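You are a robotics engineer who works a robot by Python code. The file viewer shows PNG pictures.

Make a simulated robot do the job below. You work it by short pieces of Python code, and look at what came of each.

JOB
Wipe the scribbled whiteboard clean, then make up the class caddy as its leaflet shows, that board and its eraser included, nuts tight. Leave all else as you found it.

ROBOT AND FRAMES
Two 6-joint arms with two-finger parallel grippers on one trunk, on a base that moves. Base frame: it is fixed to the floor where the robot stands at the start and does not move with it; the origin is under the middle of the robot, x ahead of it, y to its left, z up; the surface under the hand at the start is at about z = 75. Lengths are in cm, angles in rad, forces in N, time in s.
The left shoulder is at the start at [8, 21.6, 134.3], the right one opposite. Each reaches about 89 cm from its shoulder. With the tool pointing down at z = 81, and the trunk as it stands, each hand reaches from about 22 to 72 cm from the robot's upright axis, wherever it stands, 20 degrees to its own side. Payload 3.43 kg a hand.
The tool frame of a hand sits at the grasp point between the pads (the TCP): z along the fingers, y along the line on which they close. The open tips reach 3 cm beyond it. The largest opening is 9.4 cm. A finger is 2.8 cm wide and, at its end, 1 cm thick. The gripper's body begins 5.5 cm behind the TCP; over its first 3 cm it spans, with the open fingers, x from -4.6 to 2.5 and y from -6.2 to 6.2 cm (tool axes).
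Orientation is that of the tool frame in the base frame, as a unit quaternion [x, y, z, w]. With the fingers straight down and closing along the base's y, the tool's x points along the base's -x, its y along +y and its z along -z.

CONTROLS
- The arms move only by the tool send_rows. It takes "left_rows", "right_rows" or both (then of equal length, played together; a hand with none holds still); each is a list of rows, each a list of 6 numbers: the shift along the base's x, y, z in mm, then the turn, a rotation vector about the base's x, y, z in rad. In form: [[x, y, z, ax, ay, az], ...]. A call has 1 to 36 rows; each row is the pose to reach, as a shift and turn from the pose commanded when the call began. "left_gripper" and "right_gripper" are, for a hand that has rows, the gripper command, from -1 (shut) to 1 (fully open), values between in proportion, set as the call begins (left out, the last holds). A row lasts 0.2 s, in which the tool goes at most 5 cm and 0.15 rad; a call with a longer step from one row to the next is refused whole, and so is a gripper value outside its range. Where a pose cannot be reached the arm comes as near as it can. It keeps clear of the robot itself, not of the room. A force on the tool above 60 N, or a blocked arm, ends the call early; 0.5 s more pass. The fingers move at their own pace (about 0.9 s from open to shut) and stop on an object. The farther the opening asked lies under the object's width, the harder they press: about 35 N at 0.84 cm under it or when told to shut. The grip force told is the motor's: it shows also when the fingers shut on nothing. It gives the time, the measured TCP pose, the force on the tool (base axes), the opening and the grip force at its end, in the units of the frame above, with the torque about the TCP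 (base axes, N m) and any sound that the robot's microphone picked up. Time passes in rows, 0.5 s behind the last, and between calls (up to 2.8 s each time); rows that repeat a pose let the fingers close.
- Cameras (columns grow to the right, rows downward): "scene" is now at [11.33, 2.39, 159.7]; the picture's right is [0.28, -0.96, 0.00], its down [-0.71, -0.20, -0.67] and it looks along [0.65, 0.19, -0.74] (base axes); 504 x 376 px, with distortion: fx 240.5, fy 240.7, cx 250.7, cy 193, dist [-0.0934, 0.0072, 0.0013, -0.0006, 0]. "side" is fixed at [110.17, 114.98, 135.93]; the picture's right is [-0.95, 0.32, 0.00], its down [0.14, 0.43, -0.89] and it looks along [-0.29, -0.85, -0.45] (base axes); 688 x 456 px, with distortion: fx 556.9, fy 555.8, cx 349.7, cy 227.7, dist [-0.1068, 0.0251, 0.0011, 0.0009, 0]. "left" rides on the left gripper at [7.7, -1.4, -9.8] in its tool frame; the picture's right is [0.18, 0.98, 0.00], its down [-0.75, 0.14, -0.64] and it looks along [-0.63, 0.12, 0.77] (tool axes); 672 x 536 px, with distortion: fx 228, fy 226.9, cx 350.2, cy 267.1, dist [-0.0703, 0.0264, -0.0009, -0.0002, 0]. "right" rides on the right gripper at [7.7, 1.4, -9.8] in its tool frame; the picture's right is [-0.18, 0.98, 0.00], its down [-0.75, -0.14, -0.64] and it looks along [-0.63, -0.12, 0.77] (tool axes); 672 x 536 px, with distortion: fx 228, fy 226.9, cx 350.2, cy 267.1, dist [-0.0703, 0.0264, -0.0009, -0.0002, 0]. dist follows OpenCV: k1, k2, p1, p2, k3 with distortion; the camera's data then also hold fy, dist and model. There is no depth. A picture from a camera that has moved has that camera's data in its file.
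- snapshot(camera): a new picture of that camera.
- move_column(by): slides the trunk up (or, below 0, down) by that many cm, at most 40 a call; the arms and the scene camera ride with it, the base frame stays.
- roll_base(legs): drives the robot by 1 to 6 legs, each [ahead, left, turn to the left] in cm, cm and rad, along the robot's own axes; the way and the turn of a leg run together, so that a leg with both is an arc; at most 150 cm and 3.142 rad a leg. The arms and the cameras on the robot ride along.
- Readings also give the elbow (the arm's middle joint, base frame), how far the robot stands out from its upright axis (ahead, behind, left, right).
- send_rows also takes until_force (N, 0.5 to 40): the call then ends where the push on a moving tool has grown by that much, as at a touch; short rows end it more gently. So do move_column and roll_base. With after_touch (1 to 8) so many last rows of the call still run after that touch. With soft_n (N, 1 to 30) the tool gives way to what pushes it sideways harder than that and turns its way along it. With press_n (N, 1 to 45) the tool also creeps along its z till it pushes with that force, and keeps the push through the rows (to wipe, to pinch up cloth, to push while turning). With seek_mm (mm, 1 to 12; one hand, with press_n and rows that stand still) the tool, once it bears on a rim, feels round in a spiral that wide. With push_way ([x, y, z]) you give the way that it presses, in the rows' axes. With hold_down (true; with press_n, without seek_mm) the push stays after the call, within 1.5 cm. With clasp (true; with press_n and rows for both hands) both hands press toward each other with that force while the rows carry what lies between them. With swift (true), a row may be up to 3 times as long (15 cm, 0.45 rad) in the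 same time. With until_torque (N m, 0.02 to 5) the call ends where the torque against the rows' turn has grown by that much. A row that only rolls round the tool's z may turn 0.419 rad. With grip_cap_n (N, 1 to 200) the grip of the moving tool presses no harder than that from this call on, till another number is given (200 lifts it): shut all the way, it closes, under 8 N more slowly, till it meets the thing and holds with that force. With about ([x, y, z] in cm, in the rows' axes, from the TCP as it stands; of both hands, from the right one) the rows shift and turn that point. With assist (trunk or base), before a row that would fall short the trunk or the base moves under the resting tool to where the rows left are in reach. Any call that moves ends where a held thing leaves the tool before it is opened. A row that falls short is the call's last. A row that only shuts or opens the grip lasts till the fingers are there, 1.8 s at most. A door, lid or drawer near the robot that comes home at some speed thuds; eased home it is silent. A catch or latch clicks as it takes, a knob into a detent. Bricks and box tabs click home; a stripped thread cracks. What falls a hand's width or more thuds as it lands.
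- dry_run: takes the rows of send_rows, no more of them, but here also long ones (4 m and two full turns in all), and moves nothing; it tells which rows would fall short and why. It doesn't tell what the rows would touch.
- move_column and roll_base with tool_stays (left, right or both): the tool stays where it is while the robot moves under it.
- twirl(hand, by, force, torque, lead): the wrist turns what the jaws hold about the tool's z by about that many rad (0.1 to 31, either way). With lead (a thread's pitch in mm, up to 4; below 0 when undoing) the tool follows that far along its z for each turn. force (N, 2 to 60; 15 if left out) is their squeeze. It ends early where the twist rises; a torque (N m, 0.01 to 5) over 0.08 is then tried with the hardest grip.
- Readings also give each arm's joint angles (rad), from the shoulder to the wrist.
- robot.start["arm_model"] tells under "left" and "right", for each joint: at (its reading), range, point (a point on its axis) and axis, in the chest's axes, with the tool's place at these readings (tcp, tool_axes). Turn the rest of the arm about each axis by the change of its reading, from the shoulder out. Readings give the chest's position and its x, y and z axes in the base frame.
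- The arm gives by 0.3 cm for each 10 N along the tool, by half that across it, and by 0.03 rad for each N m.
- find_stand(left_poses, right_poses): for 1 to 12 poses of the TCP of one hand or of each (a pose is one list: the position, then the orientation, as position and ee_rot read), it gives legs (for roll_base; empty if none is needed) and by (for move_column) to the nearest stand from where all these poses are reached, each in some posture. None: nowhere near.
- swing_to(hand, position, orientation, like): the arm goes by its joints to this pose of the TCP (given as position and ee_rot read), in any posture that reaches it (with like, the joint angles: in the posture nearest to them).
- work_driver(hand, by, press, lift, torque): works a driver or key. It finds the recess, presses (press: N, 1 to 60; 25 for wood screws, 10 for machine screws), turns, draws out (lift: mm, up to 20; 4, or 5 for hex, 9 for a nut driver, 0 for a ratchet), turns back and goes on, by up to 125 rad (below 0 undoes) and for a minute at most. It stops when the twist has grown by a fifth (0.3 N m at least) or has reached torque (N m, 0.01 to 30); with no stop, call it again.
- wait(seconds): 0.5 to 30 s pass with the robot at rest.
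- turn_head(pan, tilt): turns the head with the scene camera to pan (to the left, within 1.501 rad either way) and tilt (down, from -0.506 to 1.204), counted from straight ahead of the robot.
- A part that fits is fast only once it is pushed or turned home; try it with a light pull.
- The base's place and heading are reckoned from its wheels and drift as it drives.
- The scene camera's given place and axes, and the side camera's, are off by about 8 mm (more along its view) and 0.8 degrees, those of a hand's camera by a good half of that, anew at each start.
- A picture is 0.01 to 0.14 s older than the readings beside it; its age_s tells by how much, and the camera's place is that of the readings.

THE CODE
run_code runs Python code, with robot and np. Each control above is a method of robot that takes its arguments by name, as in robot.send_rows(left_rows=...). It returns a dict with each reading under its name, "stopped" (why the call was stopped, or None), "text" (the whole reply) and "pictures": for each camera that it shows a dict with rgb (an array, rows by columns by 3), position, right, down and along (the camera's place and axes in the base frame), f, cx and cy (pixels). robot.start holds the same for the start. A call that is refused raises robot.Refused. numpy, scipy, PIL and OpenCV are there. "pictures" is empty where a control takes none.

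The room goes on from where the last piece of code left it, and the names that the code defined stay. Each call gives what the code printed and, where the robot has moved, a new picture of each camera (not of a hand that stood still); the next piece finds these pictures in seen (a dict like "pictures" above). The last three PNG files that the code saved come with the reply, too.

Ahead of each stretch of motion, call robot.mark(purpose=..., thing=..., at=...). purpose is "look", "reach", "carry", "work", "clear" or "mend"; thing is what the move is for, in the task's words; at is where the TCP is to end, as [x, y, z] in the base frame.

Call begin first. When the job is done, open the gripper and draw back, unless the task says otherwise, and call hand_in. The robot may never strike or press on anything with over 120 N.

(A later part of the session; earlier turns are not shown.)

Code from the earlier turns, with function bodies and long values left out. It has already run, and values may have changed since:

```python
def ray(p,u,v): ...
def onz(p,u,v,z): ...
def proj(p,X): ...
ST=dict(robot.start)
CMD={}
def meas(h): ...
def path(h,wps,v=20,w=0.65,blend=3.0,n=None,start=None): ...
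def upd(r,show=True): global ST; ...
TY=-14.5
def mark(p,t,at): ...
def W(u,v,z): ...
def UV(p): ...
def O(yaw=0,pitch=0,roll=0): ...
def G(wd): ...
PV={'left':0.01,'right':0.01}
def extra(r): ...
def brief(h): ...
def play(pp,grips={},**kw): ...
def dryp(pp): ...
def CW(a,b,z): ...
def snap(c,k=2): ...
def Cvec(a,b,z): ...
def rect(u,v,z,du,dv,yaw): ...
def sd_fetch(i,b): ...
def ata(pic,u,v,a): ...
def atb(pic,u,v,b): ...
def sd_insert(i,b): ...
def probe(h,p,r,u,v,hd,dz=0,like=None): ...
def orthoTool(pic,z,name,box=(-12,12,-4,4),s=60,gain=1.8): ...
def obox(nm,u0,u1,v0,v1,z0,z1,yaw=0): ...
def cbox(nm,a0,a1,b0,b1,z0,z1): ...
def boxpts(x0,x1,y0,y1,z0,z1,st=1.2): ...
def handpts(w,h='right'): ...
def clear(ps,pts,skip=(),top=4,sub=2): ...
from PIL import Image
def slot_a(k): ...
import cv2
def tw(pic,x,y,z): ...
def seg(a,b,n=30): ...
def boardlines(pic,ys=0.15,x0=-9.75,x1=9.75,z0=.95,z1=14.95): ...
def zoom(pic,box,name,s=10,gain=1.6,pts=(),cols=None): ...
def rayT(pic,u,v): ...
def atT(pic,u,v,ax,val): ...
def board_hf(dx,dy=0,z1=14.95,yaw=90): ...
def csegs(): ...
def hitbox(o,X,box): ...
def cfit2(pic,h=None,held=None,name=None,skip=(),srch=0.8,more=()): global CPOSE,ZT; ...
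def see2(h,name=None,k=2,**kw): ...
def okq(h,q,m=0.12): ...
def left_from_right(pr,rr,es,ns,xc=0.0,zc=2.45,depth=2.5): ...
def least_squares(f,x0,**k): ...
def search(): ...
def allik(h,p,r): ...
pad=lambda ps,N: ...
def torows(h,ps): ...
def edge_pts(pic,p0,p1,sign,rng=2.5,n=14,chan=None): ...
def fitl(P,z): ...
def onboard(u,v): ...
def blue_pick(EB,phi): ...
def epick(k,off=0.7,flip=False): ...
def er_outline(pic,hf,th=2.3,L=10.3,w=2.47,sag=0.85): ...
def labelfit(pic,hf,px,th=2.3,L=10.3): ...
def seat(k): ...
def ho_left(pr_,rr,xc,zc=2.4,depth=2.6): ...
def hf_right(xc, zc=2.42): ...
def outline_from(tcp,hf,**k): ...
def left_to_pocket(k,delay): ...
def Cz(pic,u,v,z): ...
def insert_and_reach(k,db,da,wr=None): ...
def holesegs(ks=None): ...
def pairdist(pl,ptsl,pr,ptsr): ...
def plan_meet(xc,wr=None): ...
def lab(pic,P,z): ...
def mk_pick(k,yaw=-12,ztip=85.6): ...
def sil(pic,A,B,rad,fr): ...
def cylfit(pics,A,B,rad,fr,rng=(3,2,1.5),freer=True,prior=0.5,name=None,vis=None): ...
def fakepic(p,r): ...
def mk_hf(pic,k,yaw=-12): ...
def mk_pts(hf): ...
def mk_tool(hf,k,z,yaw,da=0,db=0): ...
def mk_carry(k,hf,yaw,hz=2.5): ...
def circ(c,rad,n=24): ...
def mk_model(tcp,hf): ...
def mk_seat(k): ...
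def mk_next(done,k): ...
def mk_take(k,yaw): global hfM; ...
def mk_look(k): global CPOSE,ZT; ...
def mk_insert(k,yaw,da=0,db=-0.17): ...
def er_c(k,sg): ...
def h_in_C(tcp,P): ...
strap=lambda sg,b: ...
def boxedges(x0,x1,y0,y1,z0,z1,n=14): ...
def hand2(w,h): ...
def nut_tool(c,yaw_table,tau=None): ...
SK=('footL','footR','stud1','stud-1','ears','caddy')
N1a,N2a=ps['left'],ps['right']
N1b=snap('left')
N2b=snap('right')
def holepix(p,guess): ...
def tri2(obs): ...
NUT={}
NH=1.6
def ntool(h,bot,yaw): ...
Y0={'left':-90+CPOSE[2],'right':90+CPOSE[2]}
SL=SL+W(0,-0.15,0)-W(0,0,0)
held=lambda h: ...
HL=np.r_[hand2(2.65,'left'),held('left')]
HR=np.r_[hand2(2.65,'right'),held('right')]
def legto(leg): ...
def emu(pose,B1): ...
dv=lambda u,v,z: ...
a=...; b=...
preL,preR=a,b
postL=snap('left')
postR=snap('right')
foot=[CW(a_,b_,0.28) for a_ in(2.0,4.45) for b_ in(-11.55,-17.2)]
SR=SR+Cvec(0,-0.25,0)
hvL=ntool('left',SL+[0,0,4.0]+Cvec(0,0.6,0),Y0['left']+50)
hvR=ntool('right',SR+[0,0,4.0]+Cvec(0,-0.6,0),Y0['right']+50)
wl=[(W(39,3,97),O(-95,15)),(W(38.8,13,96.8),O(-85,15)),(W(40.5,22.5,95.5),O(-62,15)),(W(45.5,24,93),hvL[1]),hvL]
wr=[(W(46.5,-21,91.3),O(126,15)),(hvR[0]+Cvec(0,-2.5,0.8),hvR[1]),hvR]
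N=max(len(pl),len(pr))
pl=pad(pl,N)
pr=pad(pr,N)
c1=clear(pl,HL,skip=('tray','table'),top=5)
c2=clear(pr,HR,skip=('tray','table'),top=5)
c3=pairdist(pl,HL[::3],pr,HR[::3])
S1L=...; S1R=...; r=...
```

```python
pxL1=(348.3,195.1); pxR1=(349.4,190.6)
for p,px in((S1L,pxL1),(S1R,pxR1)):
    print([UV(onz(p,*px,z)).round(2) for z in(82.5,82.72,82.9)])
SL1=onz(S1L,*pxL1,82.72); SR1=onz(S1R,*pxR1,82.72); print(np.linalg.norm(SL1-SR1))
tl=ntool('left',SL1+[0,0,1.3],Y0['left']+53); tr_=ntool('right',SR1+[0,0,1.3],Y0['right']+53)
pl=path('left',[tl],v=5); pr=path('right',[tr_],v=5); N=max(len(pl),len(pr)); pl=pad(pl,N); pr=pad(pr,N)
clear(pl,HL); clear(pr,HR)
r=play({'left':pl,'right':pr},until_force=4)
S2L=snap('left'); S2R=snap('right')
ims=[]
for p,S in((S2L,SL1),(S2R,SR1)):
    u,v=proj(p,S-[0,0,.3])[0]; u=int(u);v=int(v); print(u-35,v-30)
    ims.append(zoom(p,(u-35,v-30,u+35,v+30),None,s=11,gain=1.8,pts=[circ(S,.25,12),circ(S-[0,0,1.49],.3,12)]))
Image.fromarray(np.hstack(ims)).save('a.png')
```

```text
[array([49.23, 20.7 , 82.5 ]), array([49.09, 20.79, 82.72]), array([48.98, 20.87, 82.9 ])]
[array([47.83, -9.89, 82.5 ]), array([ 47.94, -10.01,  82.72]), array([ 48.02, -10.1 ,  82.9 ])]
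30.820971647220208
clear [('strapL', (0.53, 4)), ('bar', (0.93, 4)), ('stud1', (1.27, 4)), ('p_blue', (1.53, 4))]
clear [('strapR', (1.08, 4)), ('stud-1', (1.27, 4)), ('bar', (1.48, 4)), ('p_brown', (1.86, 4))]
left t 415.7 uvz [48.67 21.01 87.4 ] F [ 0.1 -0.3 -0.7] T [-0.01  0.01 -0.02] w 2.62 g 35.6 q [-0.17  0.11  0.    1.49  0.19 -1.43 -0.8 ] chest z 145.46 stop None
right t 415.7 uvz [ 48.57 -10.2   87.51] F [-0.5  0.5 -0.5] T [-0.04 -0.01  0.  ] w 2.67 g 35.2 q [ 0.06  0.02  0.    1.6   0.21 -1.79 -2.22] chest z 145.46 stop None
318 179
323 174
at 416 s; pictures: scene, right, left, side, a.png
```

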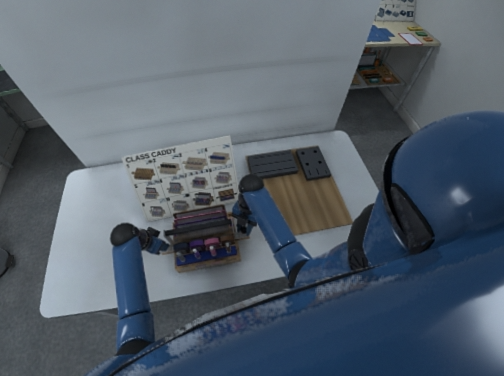

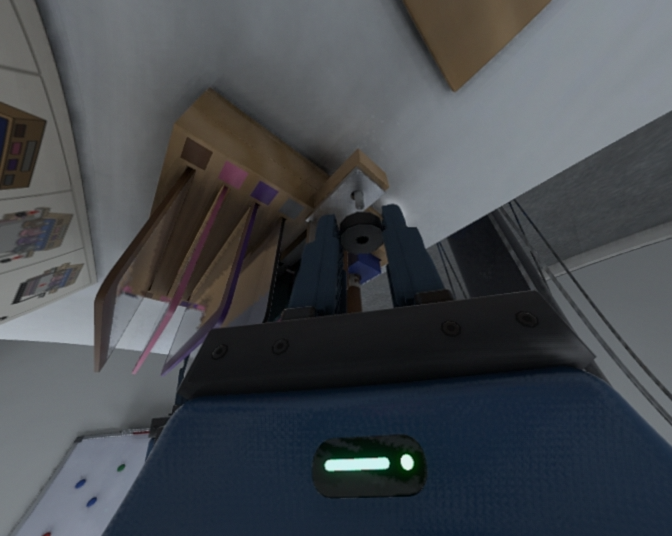

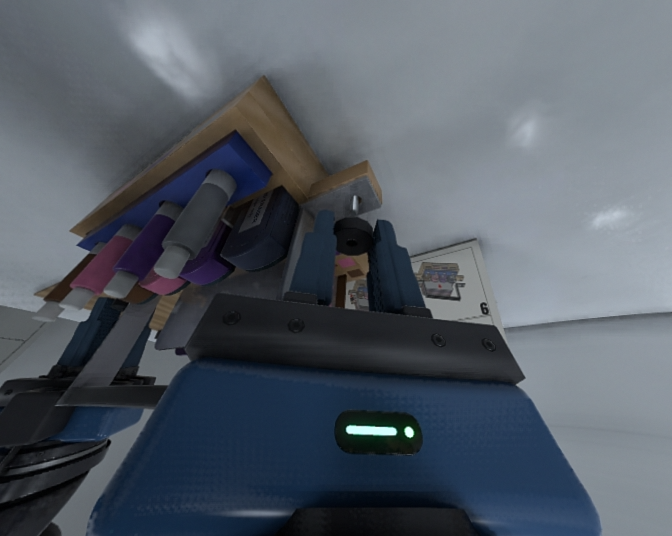

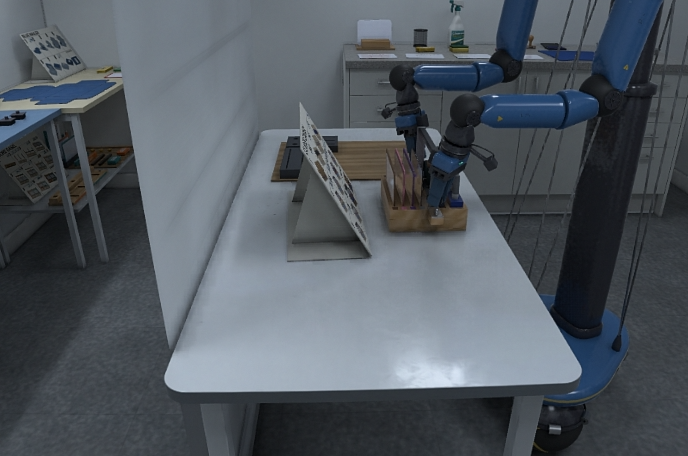

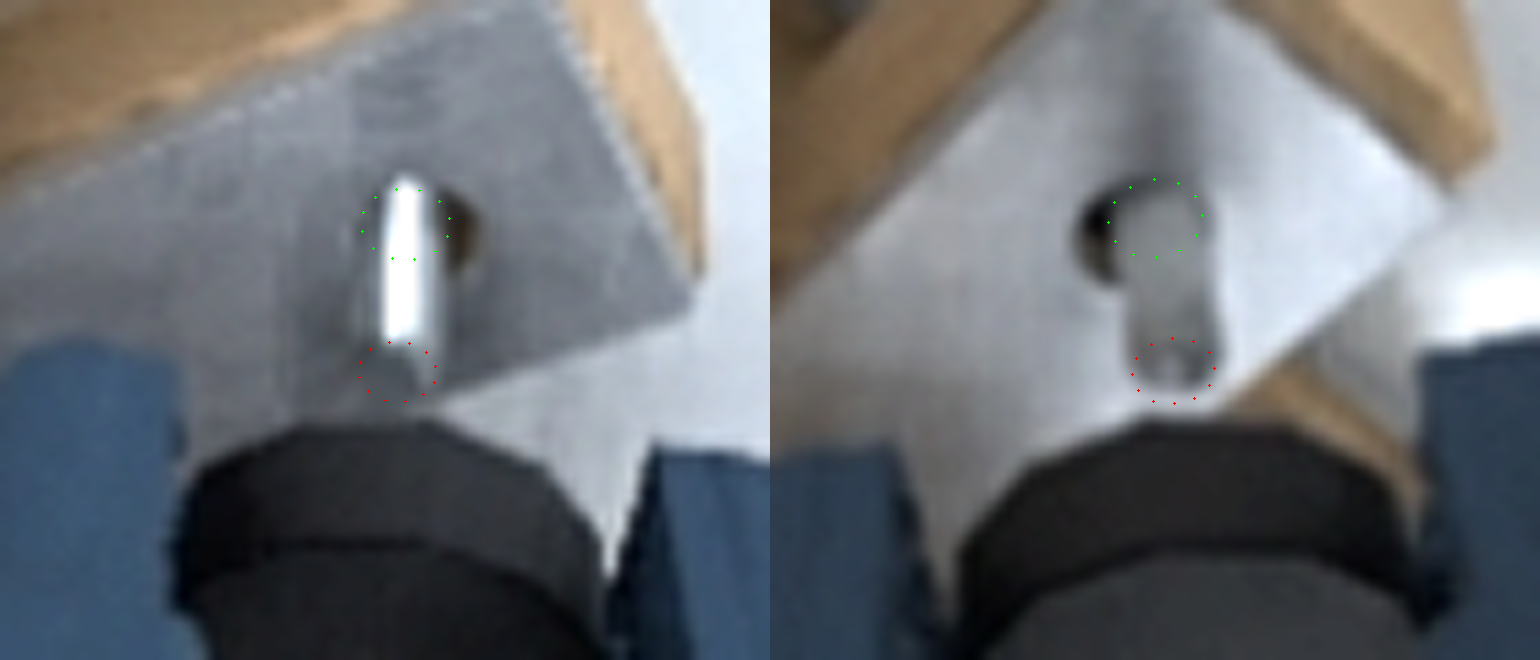

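```python
def samp(p,X):
    uv=proj(p,X).astype(np.float32); g=cv2.GaussianBlur(p['rgb'].astype(np.float32),(0,0),0.5)
    return cv2.remap(g,uv[:,0][None],uv[:,1][None],cv2.INTER_CUBIC)[0]
def sweep(pa,pb,px,z0,rad=5,zs=None):
    gx,gy=np.meshgrid(np.arange(-rad,rad+.1,.5),np.arange(-rad,rad+.1,.5)); best=[]
    od=[ray(pb,px[0]+x,px[1]+y) for x,y in zip(gx.ravel(),gy.ravel())]; o=od[0][0]; D=np.array([d for _,d in od])
    B=samp(pb,o+D*10); B=B-B.mean(0)
    side=np.cross([0,0,1],D.mean(0)); side/=np.linalg.norm(side)
    for z in (zs if zs is not None else z0+np.arange(-1,1.01,.04)):
        X=o+D*((z-o[2])/D[:,2])[:,None]
        for s in np.arange(-.15,.151,.03):
            A=samp(pa,X+s*side); A=A-A.mean(0); best.append(((A*B).sum()/np.sqrt((A*A).sum()*(B*B).sum()),z,s))
    return np.round(max(best),3)
print('nut L: tray corner',sweep(N1a,N1b,(314,170),75.75),'tray grain',sweep(N1a,N1b,(440,215),75.75,14),'hole',sweep(N1a,N1b,(351.2,242.3),77.3))
print('nut R: tray corner',sweep(N2a,N2b,(460,165),75.75),'tray grain',sweep(N2a,N2b,(260,250),75.75,14),'hole',sweep(N2a,N2b,(361,239),77.3))
print('L corner top',sweep(S1L,S2L,(255,110),80.95,8),'foot corner',sweep(S1L,S2L,(380,206),81.2,3),'foot hole',sweep(S1L,S2L,(359,199),81.2,3),'caddy foot',sweep(S1L,S2L,(263,77),75.1,4))
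print('R patch',sweep(S1R,S2R,(197,152),80.95,14),sweep(S1R,S2R,(234,174),80.95,12),sweep(S1R,S2R,(264,193),80.95,9),'foot corner',sweep(S1R,S2R,(383,191),81.2,3),sweep(S1R,S2R,(358,170),81.2,3),'hole',sweep(S1R,S2R,(353,194),81.2,3),'tray',sweep(S1R,S2R,(455,89),75.75,5))
pxL2=(318+397/11-.5,179+372/11-.5); pxR2=(323+404/11-.5,174+362/11-.5)
print(UV(tri2([(S1L,pxL1),(S2L,pxL2)])).round(2),UV(tri2([(S1R,pxR1),(S2R,pxR2)])).round(2))
im=np.hstack([zoom(S2L,(220,60,420,260),None,s=4,gain=1.8),zoom(S2R,(220,60,420,260),None,s=4,gain=1.8)]); Image.fromarray(im).save('a.png')
```

```text
nut L: tray corner [ 0.964 75.43   0.   ] tray grain [ 0.985 76.19  -0.03 ] hole [ 0.985 77.34   0.   ]
nut R: tray corner [ 0.972 75.43   0.03 ] tray grain [ 0.453 76.75  -0.15 ] hole [ 0.991 77.38   0.03 ]
L corner top [ 0.98 80.59 -0.03] foot corner [ 0.943 80.92  -0.06 ] foot hole [ 0.98 81.48  0.  ] caddy foot [ 0.987 74.1   -0.06 ]
R patch [ 0.994 81.19  -0.06 ] [ 0.98 81.55 -0.03] [ 0.983 81.27  -0.03 ] foot corner [ 0.963 81.48   0.06 ] [ 0.925 81.76   0.   ] hole [ 0.98 81.88  0.03] tray [ 0.993 75.47   0.06 ]
[49.11 20.78 82.7 ] [47.79 -9.87 82.41]
at 416 s; pictures: a.png
```

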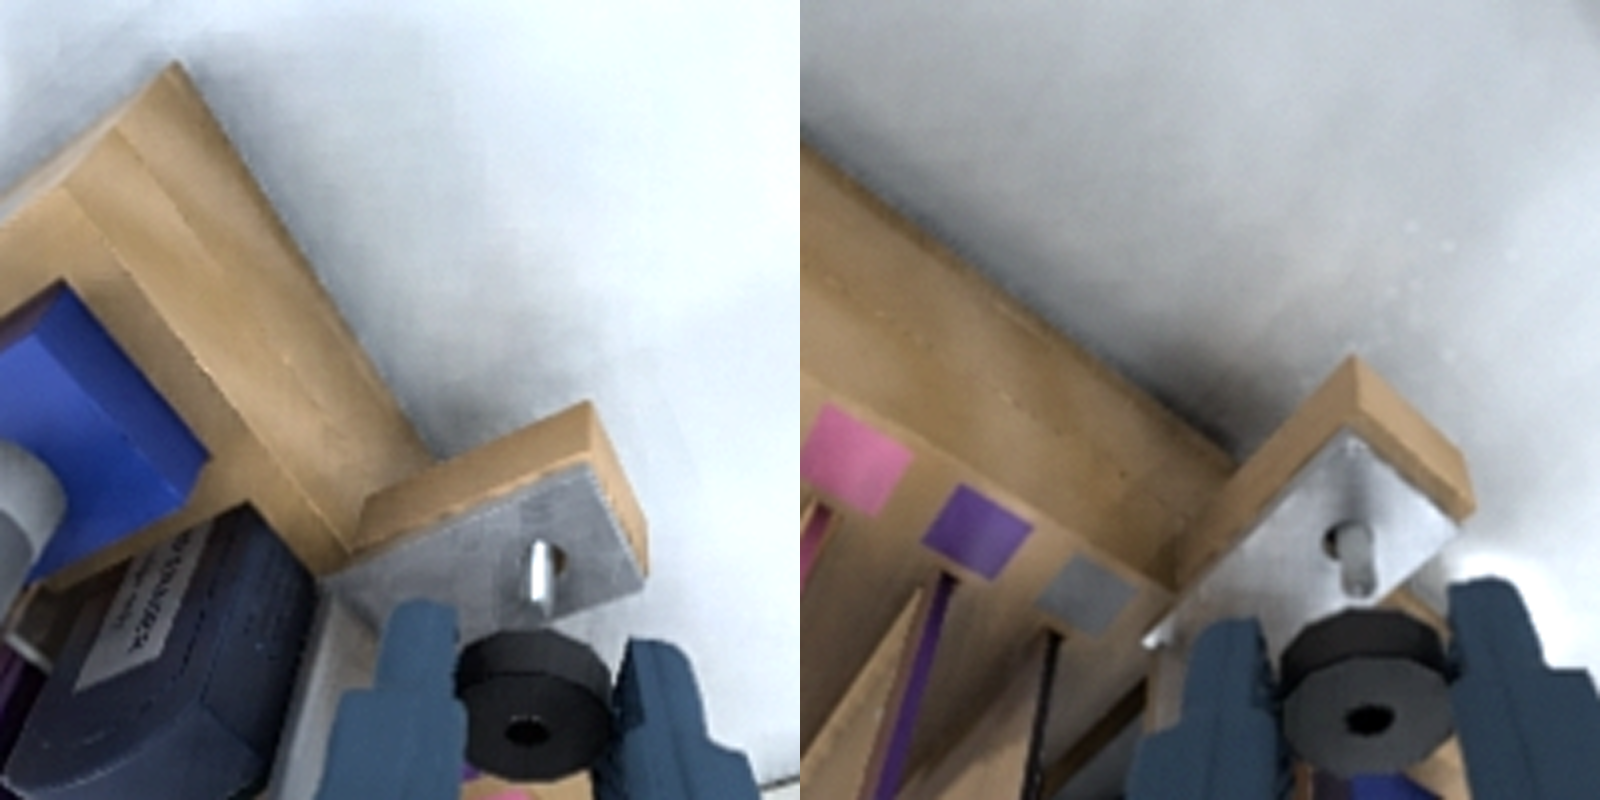

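```python
SL2=onz(S2L,*pxL2,82.74); SR2=onz(S2R,*pxR2,82.74); print(UV(SL2).round(2),UV(SR2).round(2))
ST_={'left':(2*SL2+SL1)/3,'right':(2*SR2+SR1)/3}
def nutbot(h,pose=None):
    p,r_=pose or meas(h); return p+r_.apply(NUT[h]['top']-NH*NUT[h]['ax'])
h='left'; S=ST_[h]; yaw=Y0[h]+53
mark('carry','left thumb nut',ntool(h,S,yaw)[0])
pl=[ntool(h,S+[0,0,dz],yaw) for dz in(1.0,0.6,0.35,0.15,0,-.15,-.3,-.45,-.6,-.75,-.9,-1.05,-1.2,-1.35)]
r=play({h:pl},until_force=3)
print('nut bottom rel tip',UV(nutbot(h)-S+W(0,0,0)).round(2))
S3L=snap('left')
zoom(S3L,(300,170,410,270),'a.png',s=9,gain=2.2,pts=[circ(S,.25,12),circ(S-[0,0,1.49],.3,12)])
```

```text
[49.08 20.8  82.74] [ 48.   -10.08  82.74]
  off target by [-0.129 -0.011  1.404]
left t 417.5 uvz [48.53 21.12 86.27] F [-0.2 -0.8  0.5] T [0.   0.02 0.02] w 2.62 g 34.7 q [-0.16  0.11  0.    1.46  0.19 -1.38 -0.81] chest z 145.46 stop stopped in row 7 (left hand): the force on the tool changed by as much as was asked; the commanded pose now lies on the row's line, as far along as the tool got
  | stopped in row 7 (left hand): the force on the tool changed by as much as was asked; the commanded pose now lies on the row's line, as far along as the tool got
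nut bottom rel tip [-0.1  -0.05  0.06]
at 418 s; pictures: scene, left, side, a.png
```

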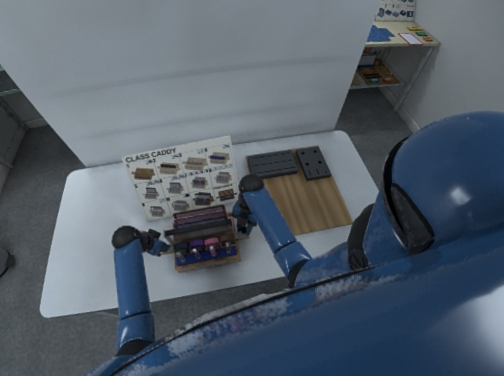

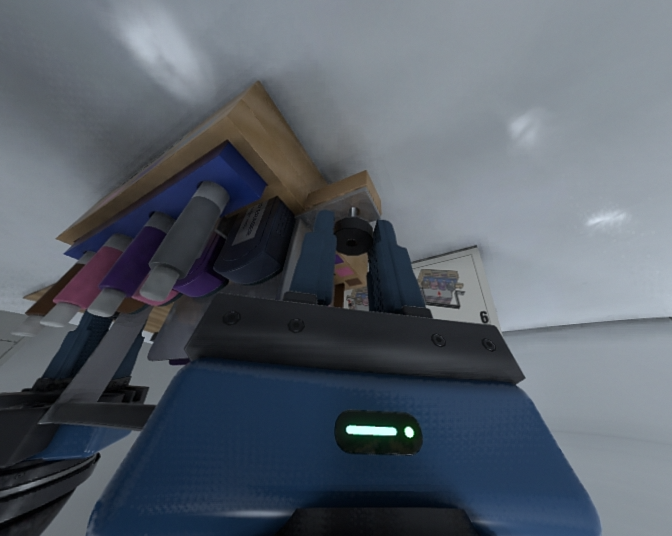

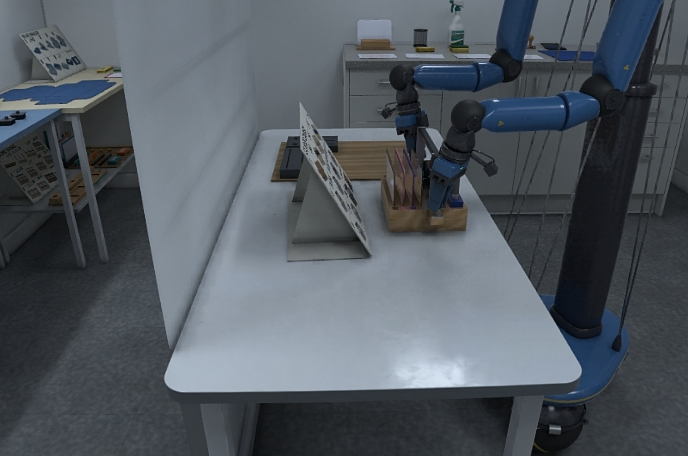

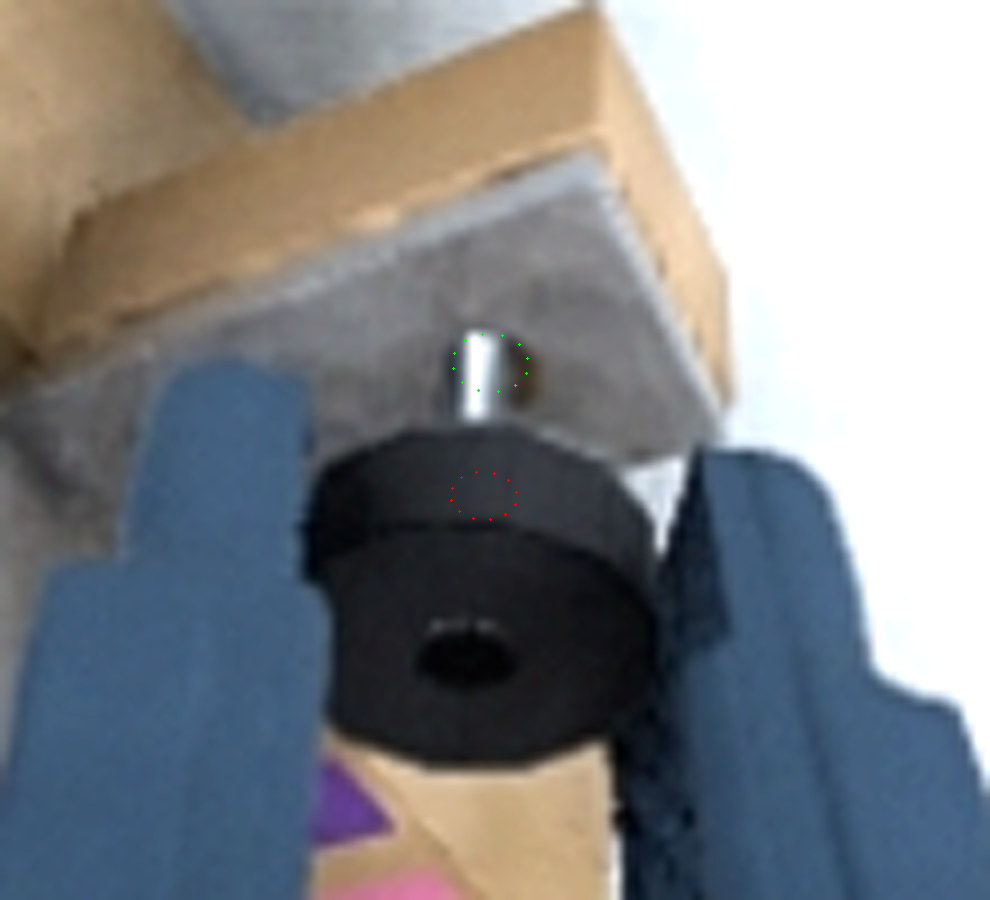

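```python
mark('work','left thumb nut',CMD['left'][0])
r=upd(robot.send_rows(left_rows=[[0,0,0,0,0,0]]*3,press_n=8,seek_mm=3,push_way=[0,0,-1]),False)
CMD['left']=meas('left'); brief('left'); extra(r)
print('nut bottom rel tip',UV(nutbot('left')-S+W(0,0,0)).round(2))
S4L=snap('left')
zoom(S4L,(300,170,410,270),'a.png',s=9,gain=2.2,pts=[circ(S,.25,12),circ(S-[0,0,1.49],.3,12)])
```

```text
left t 423.1 uvz [48.44 21.2  85.27] F [-1.1 -0.7 -1. ] T [ 0.02 -0.   -0.03] w 2.61 g 35.0 q [-0.16  0.1   0.    1.44  0.19 -1.34 -0.83] chest z 145.45 stop stopped in row 3 (left hand): it sank and bears again, or is held from two sides; the commanded pose is now the measured one
  | the left tool went since the first touch: [-0.18, 0.07, -0.03]
  | stopped in row 3 (left hand): it sank and bears again, or is held from two sides; the commanded pose is now the measured one
nut bottom rel tip [-0.14  0.04 -0.94]
at 423 s; pictures: scene, left, side, a.png
```

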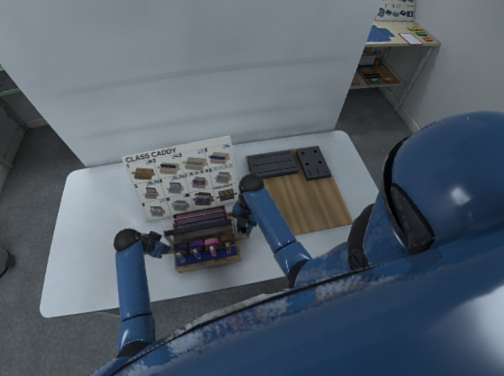

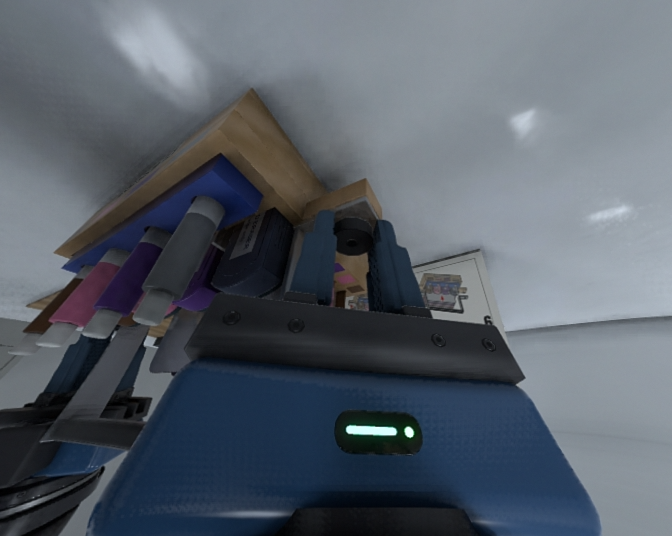

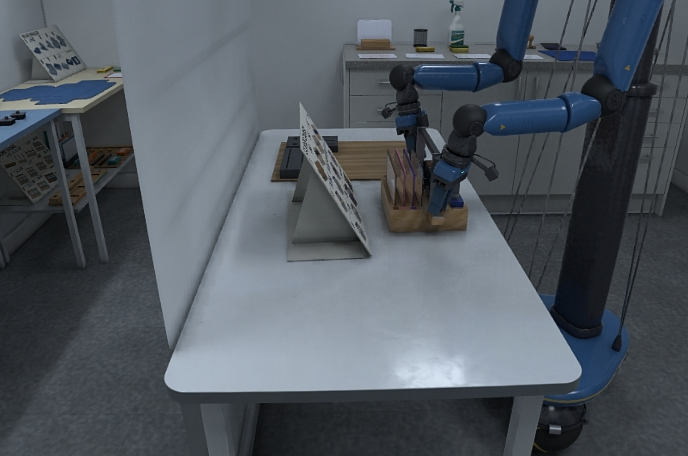

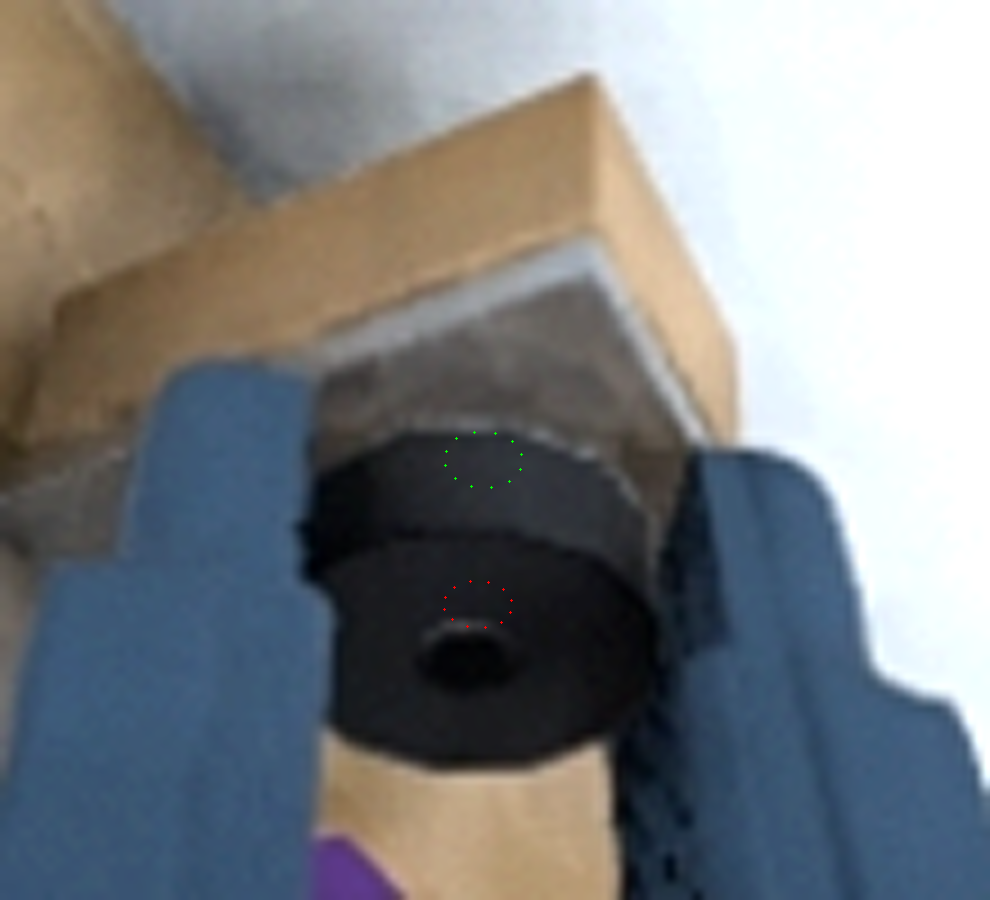

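```python
h='right'; S=ST_[h]=ST_[h]+dv(0.05,-0.04,0); yaw=Y0[h]+53
mark('carry','right thumb nut',ntool(h,S-[0,0,.95],yaw)[0])
pr=[ntool(h,S+[0,0,dz],yaw) for dz in(1.0,0.6,0.35,0.15,0,-.15,-.3,-.45,-.6,-.75,-.9,-1.05,-1.2)]
r=play({h:pr},until_force=5)
d=UV(nutbot(h)-S+W(0,0,0)); print('nut bottom rel tip',d.round(2))
if d[2]>-0.6:
    r=upd(robot.send_rows(right_rows=[[0,0,0,0,0,0]]*3,press_n=8,seek_mm=3,push_way=[0,0,-1]),False)
    CMD[h]=meas(h); brief(h); extra(r); print('nut bottom rel tip',UV(nutbot(h)-S+W(0,0,0)).round(2))
S4R=snap('right'); brief('left')
zoom(S4R,(305,165,415,265),'a.png',s=9,gain=2.2,pts=[circ(S,.25,12),circ(S-[0,0,1.49],.3,12)])
```

```text
right t 426.3 uvz [ 48.45 -10.56  85.25] F [ 0.8 -0.1 -1.6] T [-0.01 -0.04 -0.03] w 2.67 g 35.6 q [ 0.07  0.03  0.    1.53  0.21 -1.72 -2.24] chest z 145.46 stop stopped in row 13 (right hand): the force on the tool changed by as much as was asked; the commanded pose now lies on the row's line, as far along as the tool got
  | stopped in row 13 (right hand): the force on the tool changed by as much as was asked; the commanded pose now lies on the row's line, as far along as the tool got
nut bottom rel tip [-0.01 -0.12 -0.89]
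left t 426.3 uvz [48.46 21.2  85.28] F [-1.3 -0.3 -0.4] T [ 0.19 -0.   -0.01] w 2.61 g 35.6 q [-0.16  0.1   0.    1.44  0.19 -1.34 -0.83] chest z 145.46 stop None
at 426 s; pictures: scene, right, side, a.png
```

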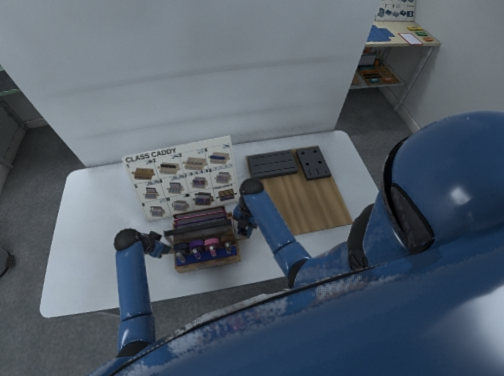

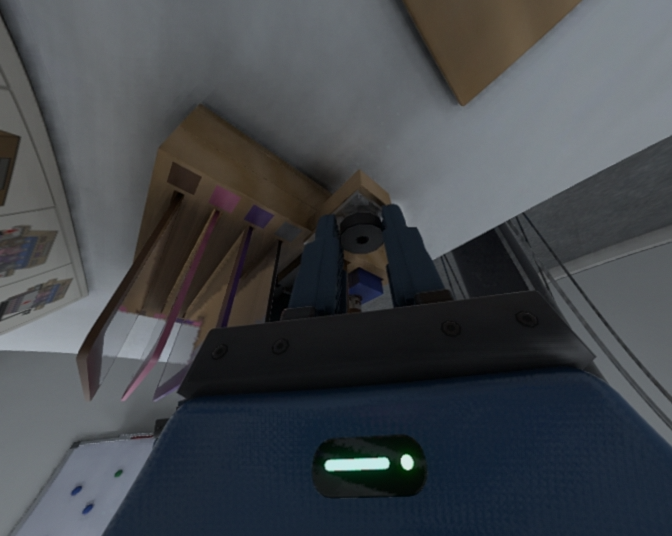

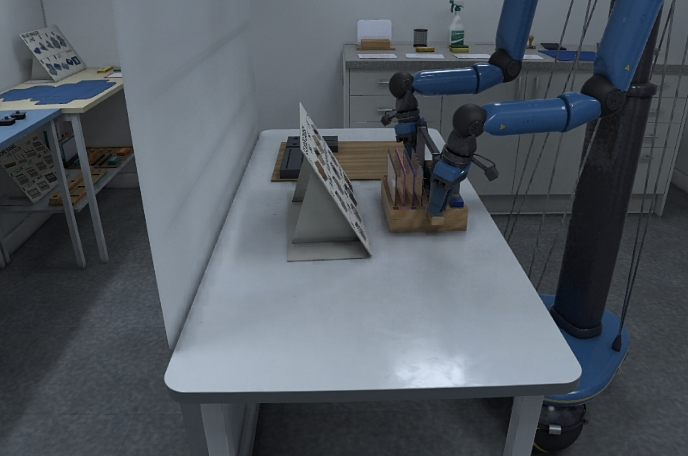

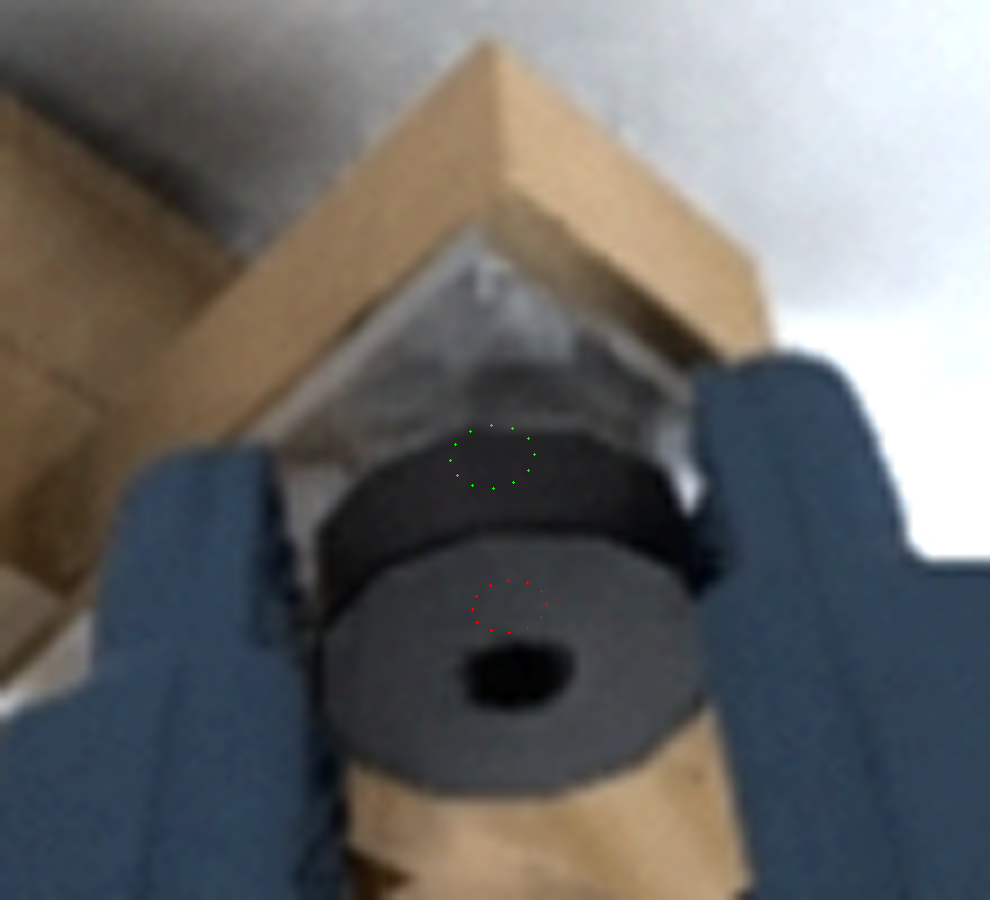

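```python
HH=('left','right')
AX={h:nutbot(h) for h in HH}
print({h:UV(AX[h]).round(2) for h in HH})
def yawof(h):
    x=CMD[h][1].apply([1,0,0]); return (np.degrees(np.arctan2(-x[1],-x[0]))-TY-Y0[h]+180)%360-180
print({h:round(yawof(h),1) for h in HH})
def cone(h,y0,y1,dz0,dz1,step=8.0,n=None):
    n=n or int(np.ceil(abs(y1-y0)/step))+1
    w_=np.r_[0.5,np.ones(n-2),0.5] if n>2 else np.ones(n); s=np.cumsum(w_)/w_.sum()
    return [ntool(h,AX[h]+[0,0,dz0+(dz1-dz0)*f],Y0[h]+y0+(y1-y0)*f) for f in s]
pp={h:cone(h,yawof(h),-55,-0.12,-0.18,n=15) for h in HH}
for h in HH: clear(pp[h],hand2(2.65,h),skip=SK)
if dryp(pp):
    mark('work','thumb nuts',pp['left'][-1][0])
    r=play(pp,until_torque=0.25)
    T1={h:snap(h) for h in HH}
    print({h:(UV(nutbot(h)-AX[h]+W(0,0,0)).round(2),round(yawof(h),1)) for h in HH})
    Image.fromarray(np.hstack([zoom(T1['left'],(290,160,420,280),None,s=6,gain=2.2),zoom(T1['right'],(295,160,425,280),None,s=6,gain=2.2)])).save('a.png')
```

```text
{'left': array([48.95, 20.85, 81.8 ]), 'right': array([ 48.01, -10.21,  81.85])}
{'left': np.float64(52.2), 'right': np.float64(52.8)}
clear [('strapL', (0.63, 14)), ('div', (1.25, 14)), ('bar', (1.27, 11)), ('p_blue', (1.37, 0))]
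clear [('strapR', (1.06, 14)), ('p_brown', (1.75, 14)), ('bar', (1.92, 14)), ('div', (1.96, 14))]
dry 15 every row is in reach
left t 429.7 uvz [49.33 21.07 85.21] F [-2.4  0.3  2.7] T [-0.11 -0.17  0.05] w 2.59 g 34.9 q [-0.19  0.41  0.    1.    0.13 -1.64 -2.66] chest z 145.58 stop None
right t 429.7 uvz [ 47.72 -10.53  85.21] F [ 1.1 -1.2  3.2] T [-0.04 -0.02 -0.04] w 2.67 g 35.2 q [-0.02 -0.22  0.    1.78  0.08 -1.3  -0.3 ] chest z 145.58 stop None
{'left': (array([-0.1 , -0.09, -0.08]), np.float64(-55.2)), 'right': (array([ 0.16, -0.01, -0.04]), np.float64(-54.7))}
at 430 s; pictures: scene, right, left, side, a.png
```

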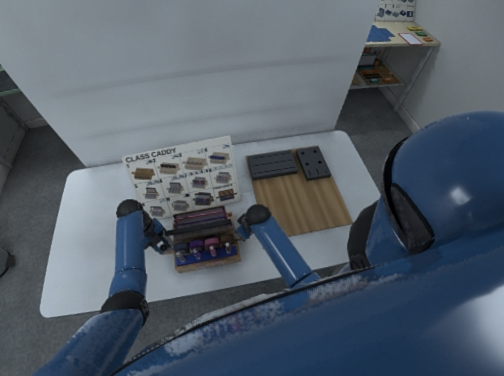

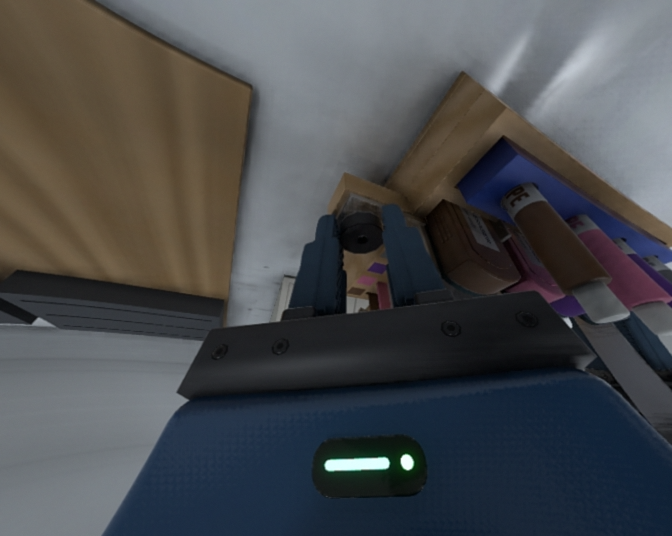

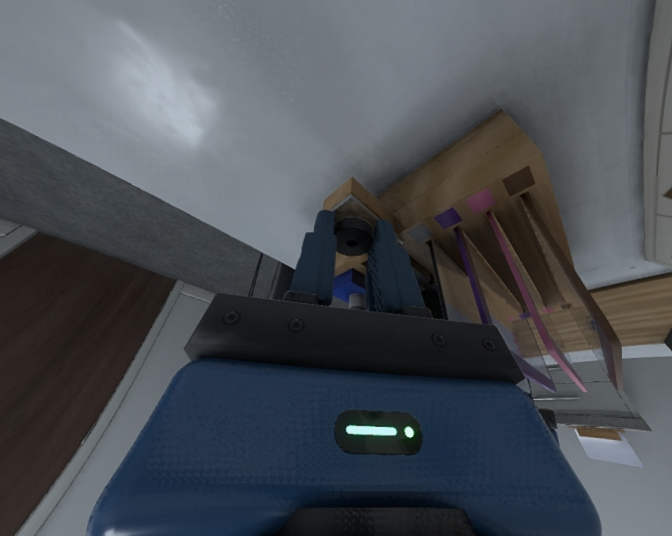

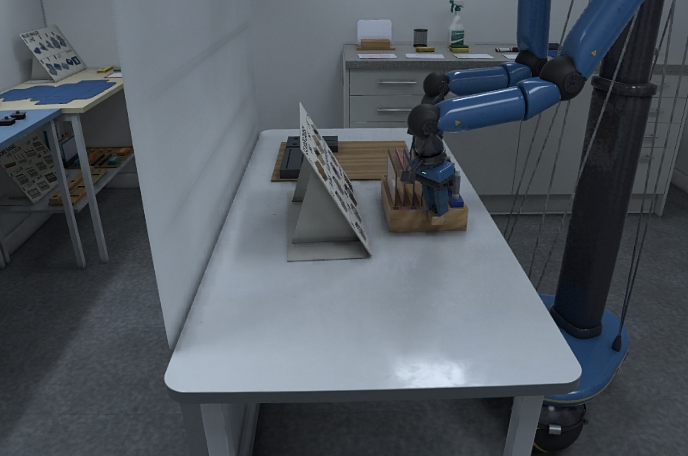

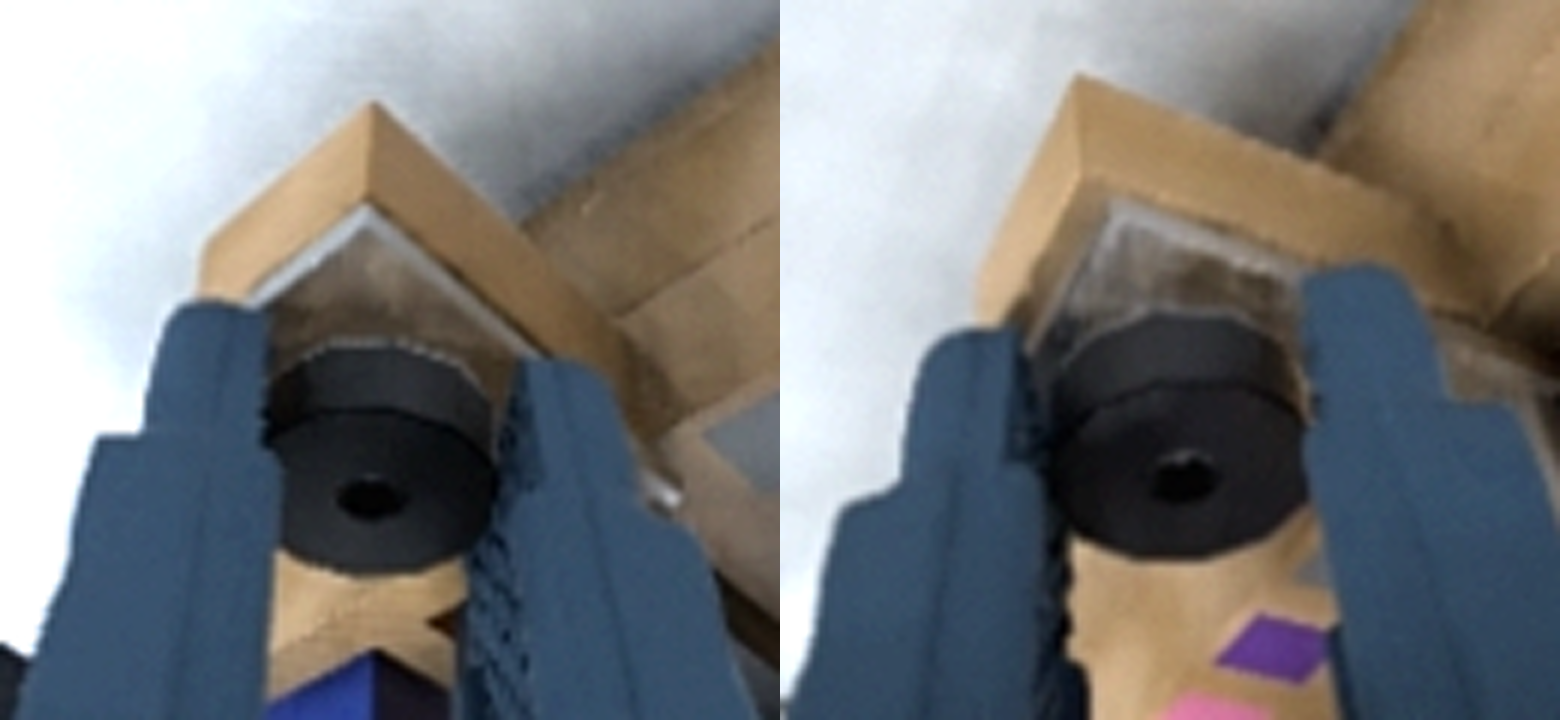

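```python
AX['left']=AX['left']+dv(-0.06,-0.04,0); AX['right']=AX['right']+dv(0.08,-0.02,0)
DZ={'left':-0.05,'right':-0.05}; PIC=[]
def back(hs,y1=55,n=14):
    pp={h:[CMD[h]]+cone(h,yawof(h),y1,DZ[h],DZ[h],n=n) for h in hs}
    return play(pp,{h:G(3.55) for h in hs},until_force=None) if False else play(pp,{h:G(3.55) for h in hs})
def turn(hs,lead=0.06,y1=-55,n=15,tq=0.25,pre=0.05):
    pp={h:[CMD[h]]+cone(h,yawof(h),y1,DZ[h]-pre,DZ[h]-pre-lead,n=n) for h in hs}
    return play(pp,{h:-1 for h in hs},until_torque=tq)
def shot(tag):
    d={h:snap(h) for h in HH}; PIC.append((tag,d))
    print(tag,{h:(UV(nutbot(h)-AX[h]+W(0,0,0)).round(2),round(float(yawof(h)),1)) for h in HH}); return d
def show(ds,name='a.png',s=5):
    Image.fromarray(np.vstack([np.hstack([zoom(d['left'],(290,165,420,270),None,s=s,gain=2.2),zoom(d['right'],(295,160,425,265),None,s=s,gain=2.2)]) for d in ds])).save(name)
for h in HH: clear(cone(h,-55,55,-.5,-.5),hand2(3.55,h),skip=SK)
r=back(HH); d1=shot('back1')
show([{'left':S4L,'right':S4R},d1],s=6)
```

```text
clear [('strapL', (0.25, 14)), ('p_blue', (0.84, 14)), ('div', (0.87, 0)), ('bar', (1.29, 2))]
clear [('strapR', (1.02, 14)), ('p_brown', (1.49, 0)), ('div', (1.6, 14)), ('bar', (2.06, 11))]
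left t 433.4 uvz [48.31 21.13 85.21] F [-0.9  0.6 -0.5] T [-0.   -0.02  0.02] w 3.59 g 0.1 q [-0.17  0.11  0.    1.43  0.18 -1.35 -0.78] chest z 145.39 stop None
right t 433.4 uvz [ 48.61 -10.64  85.28] F [-0.9 -0.3  0.9] T [ 0.01  0.01 -0.03] w 3.59 g 0.0 q [ 0.06  0.03  0.    1.52  0.2  -1.72 -2.28] chest z 145.39 stop None
back1 {'left': (array([-0.15, -0.05, -0.08]), 55.1), 'right': (array([ 0.08, -0.11,  0.03]), 55.1)}
at 433 s; pictures: scene, right, left, side, a.png
```

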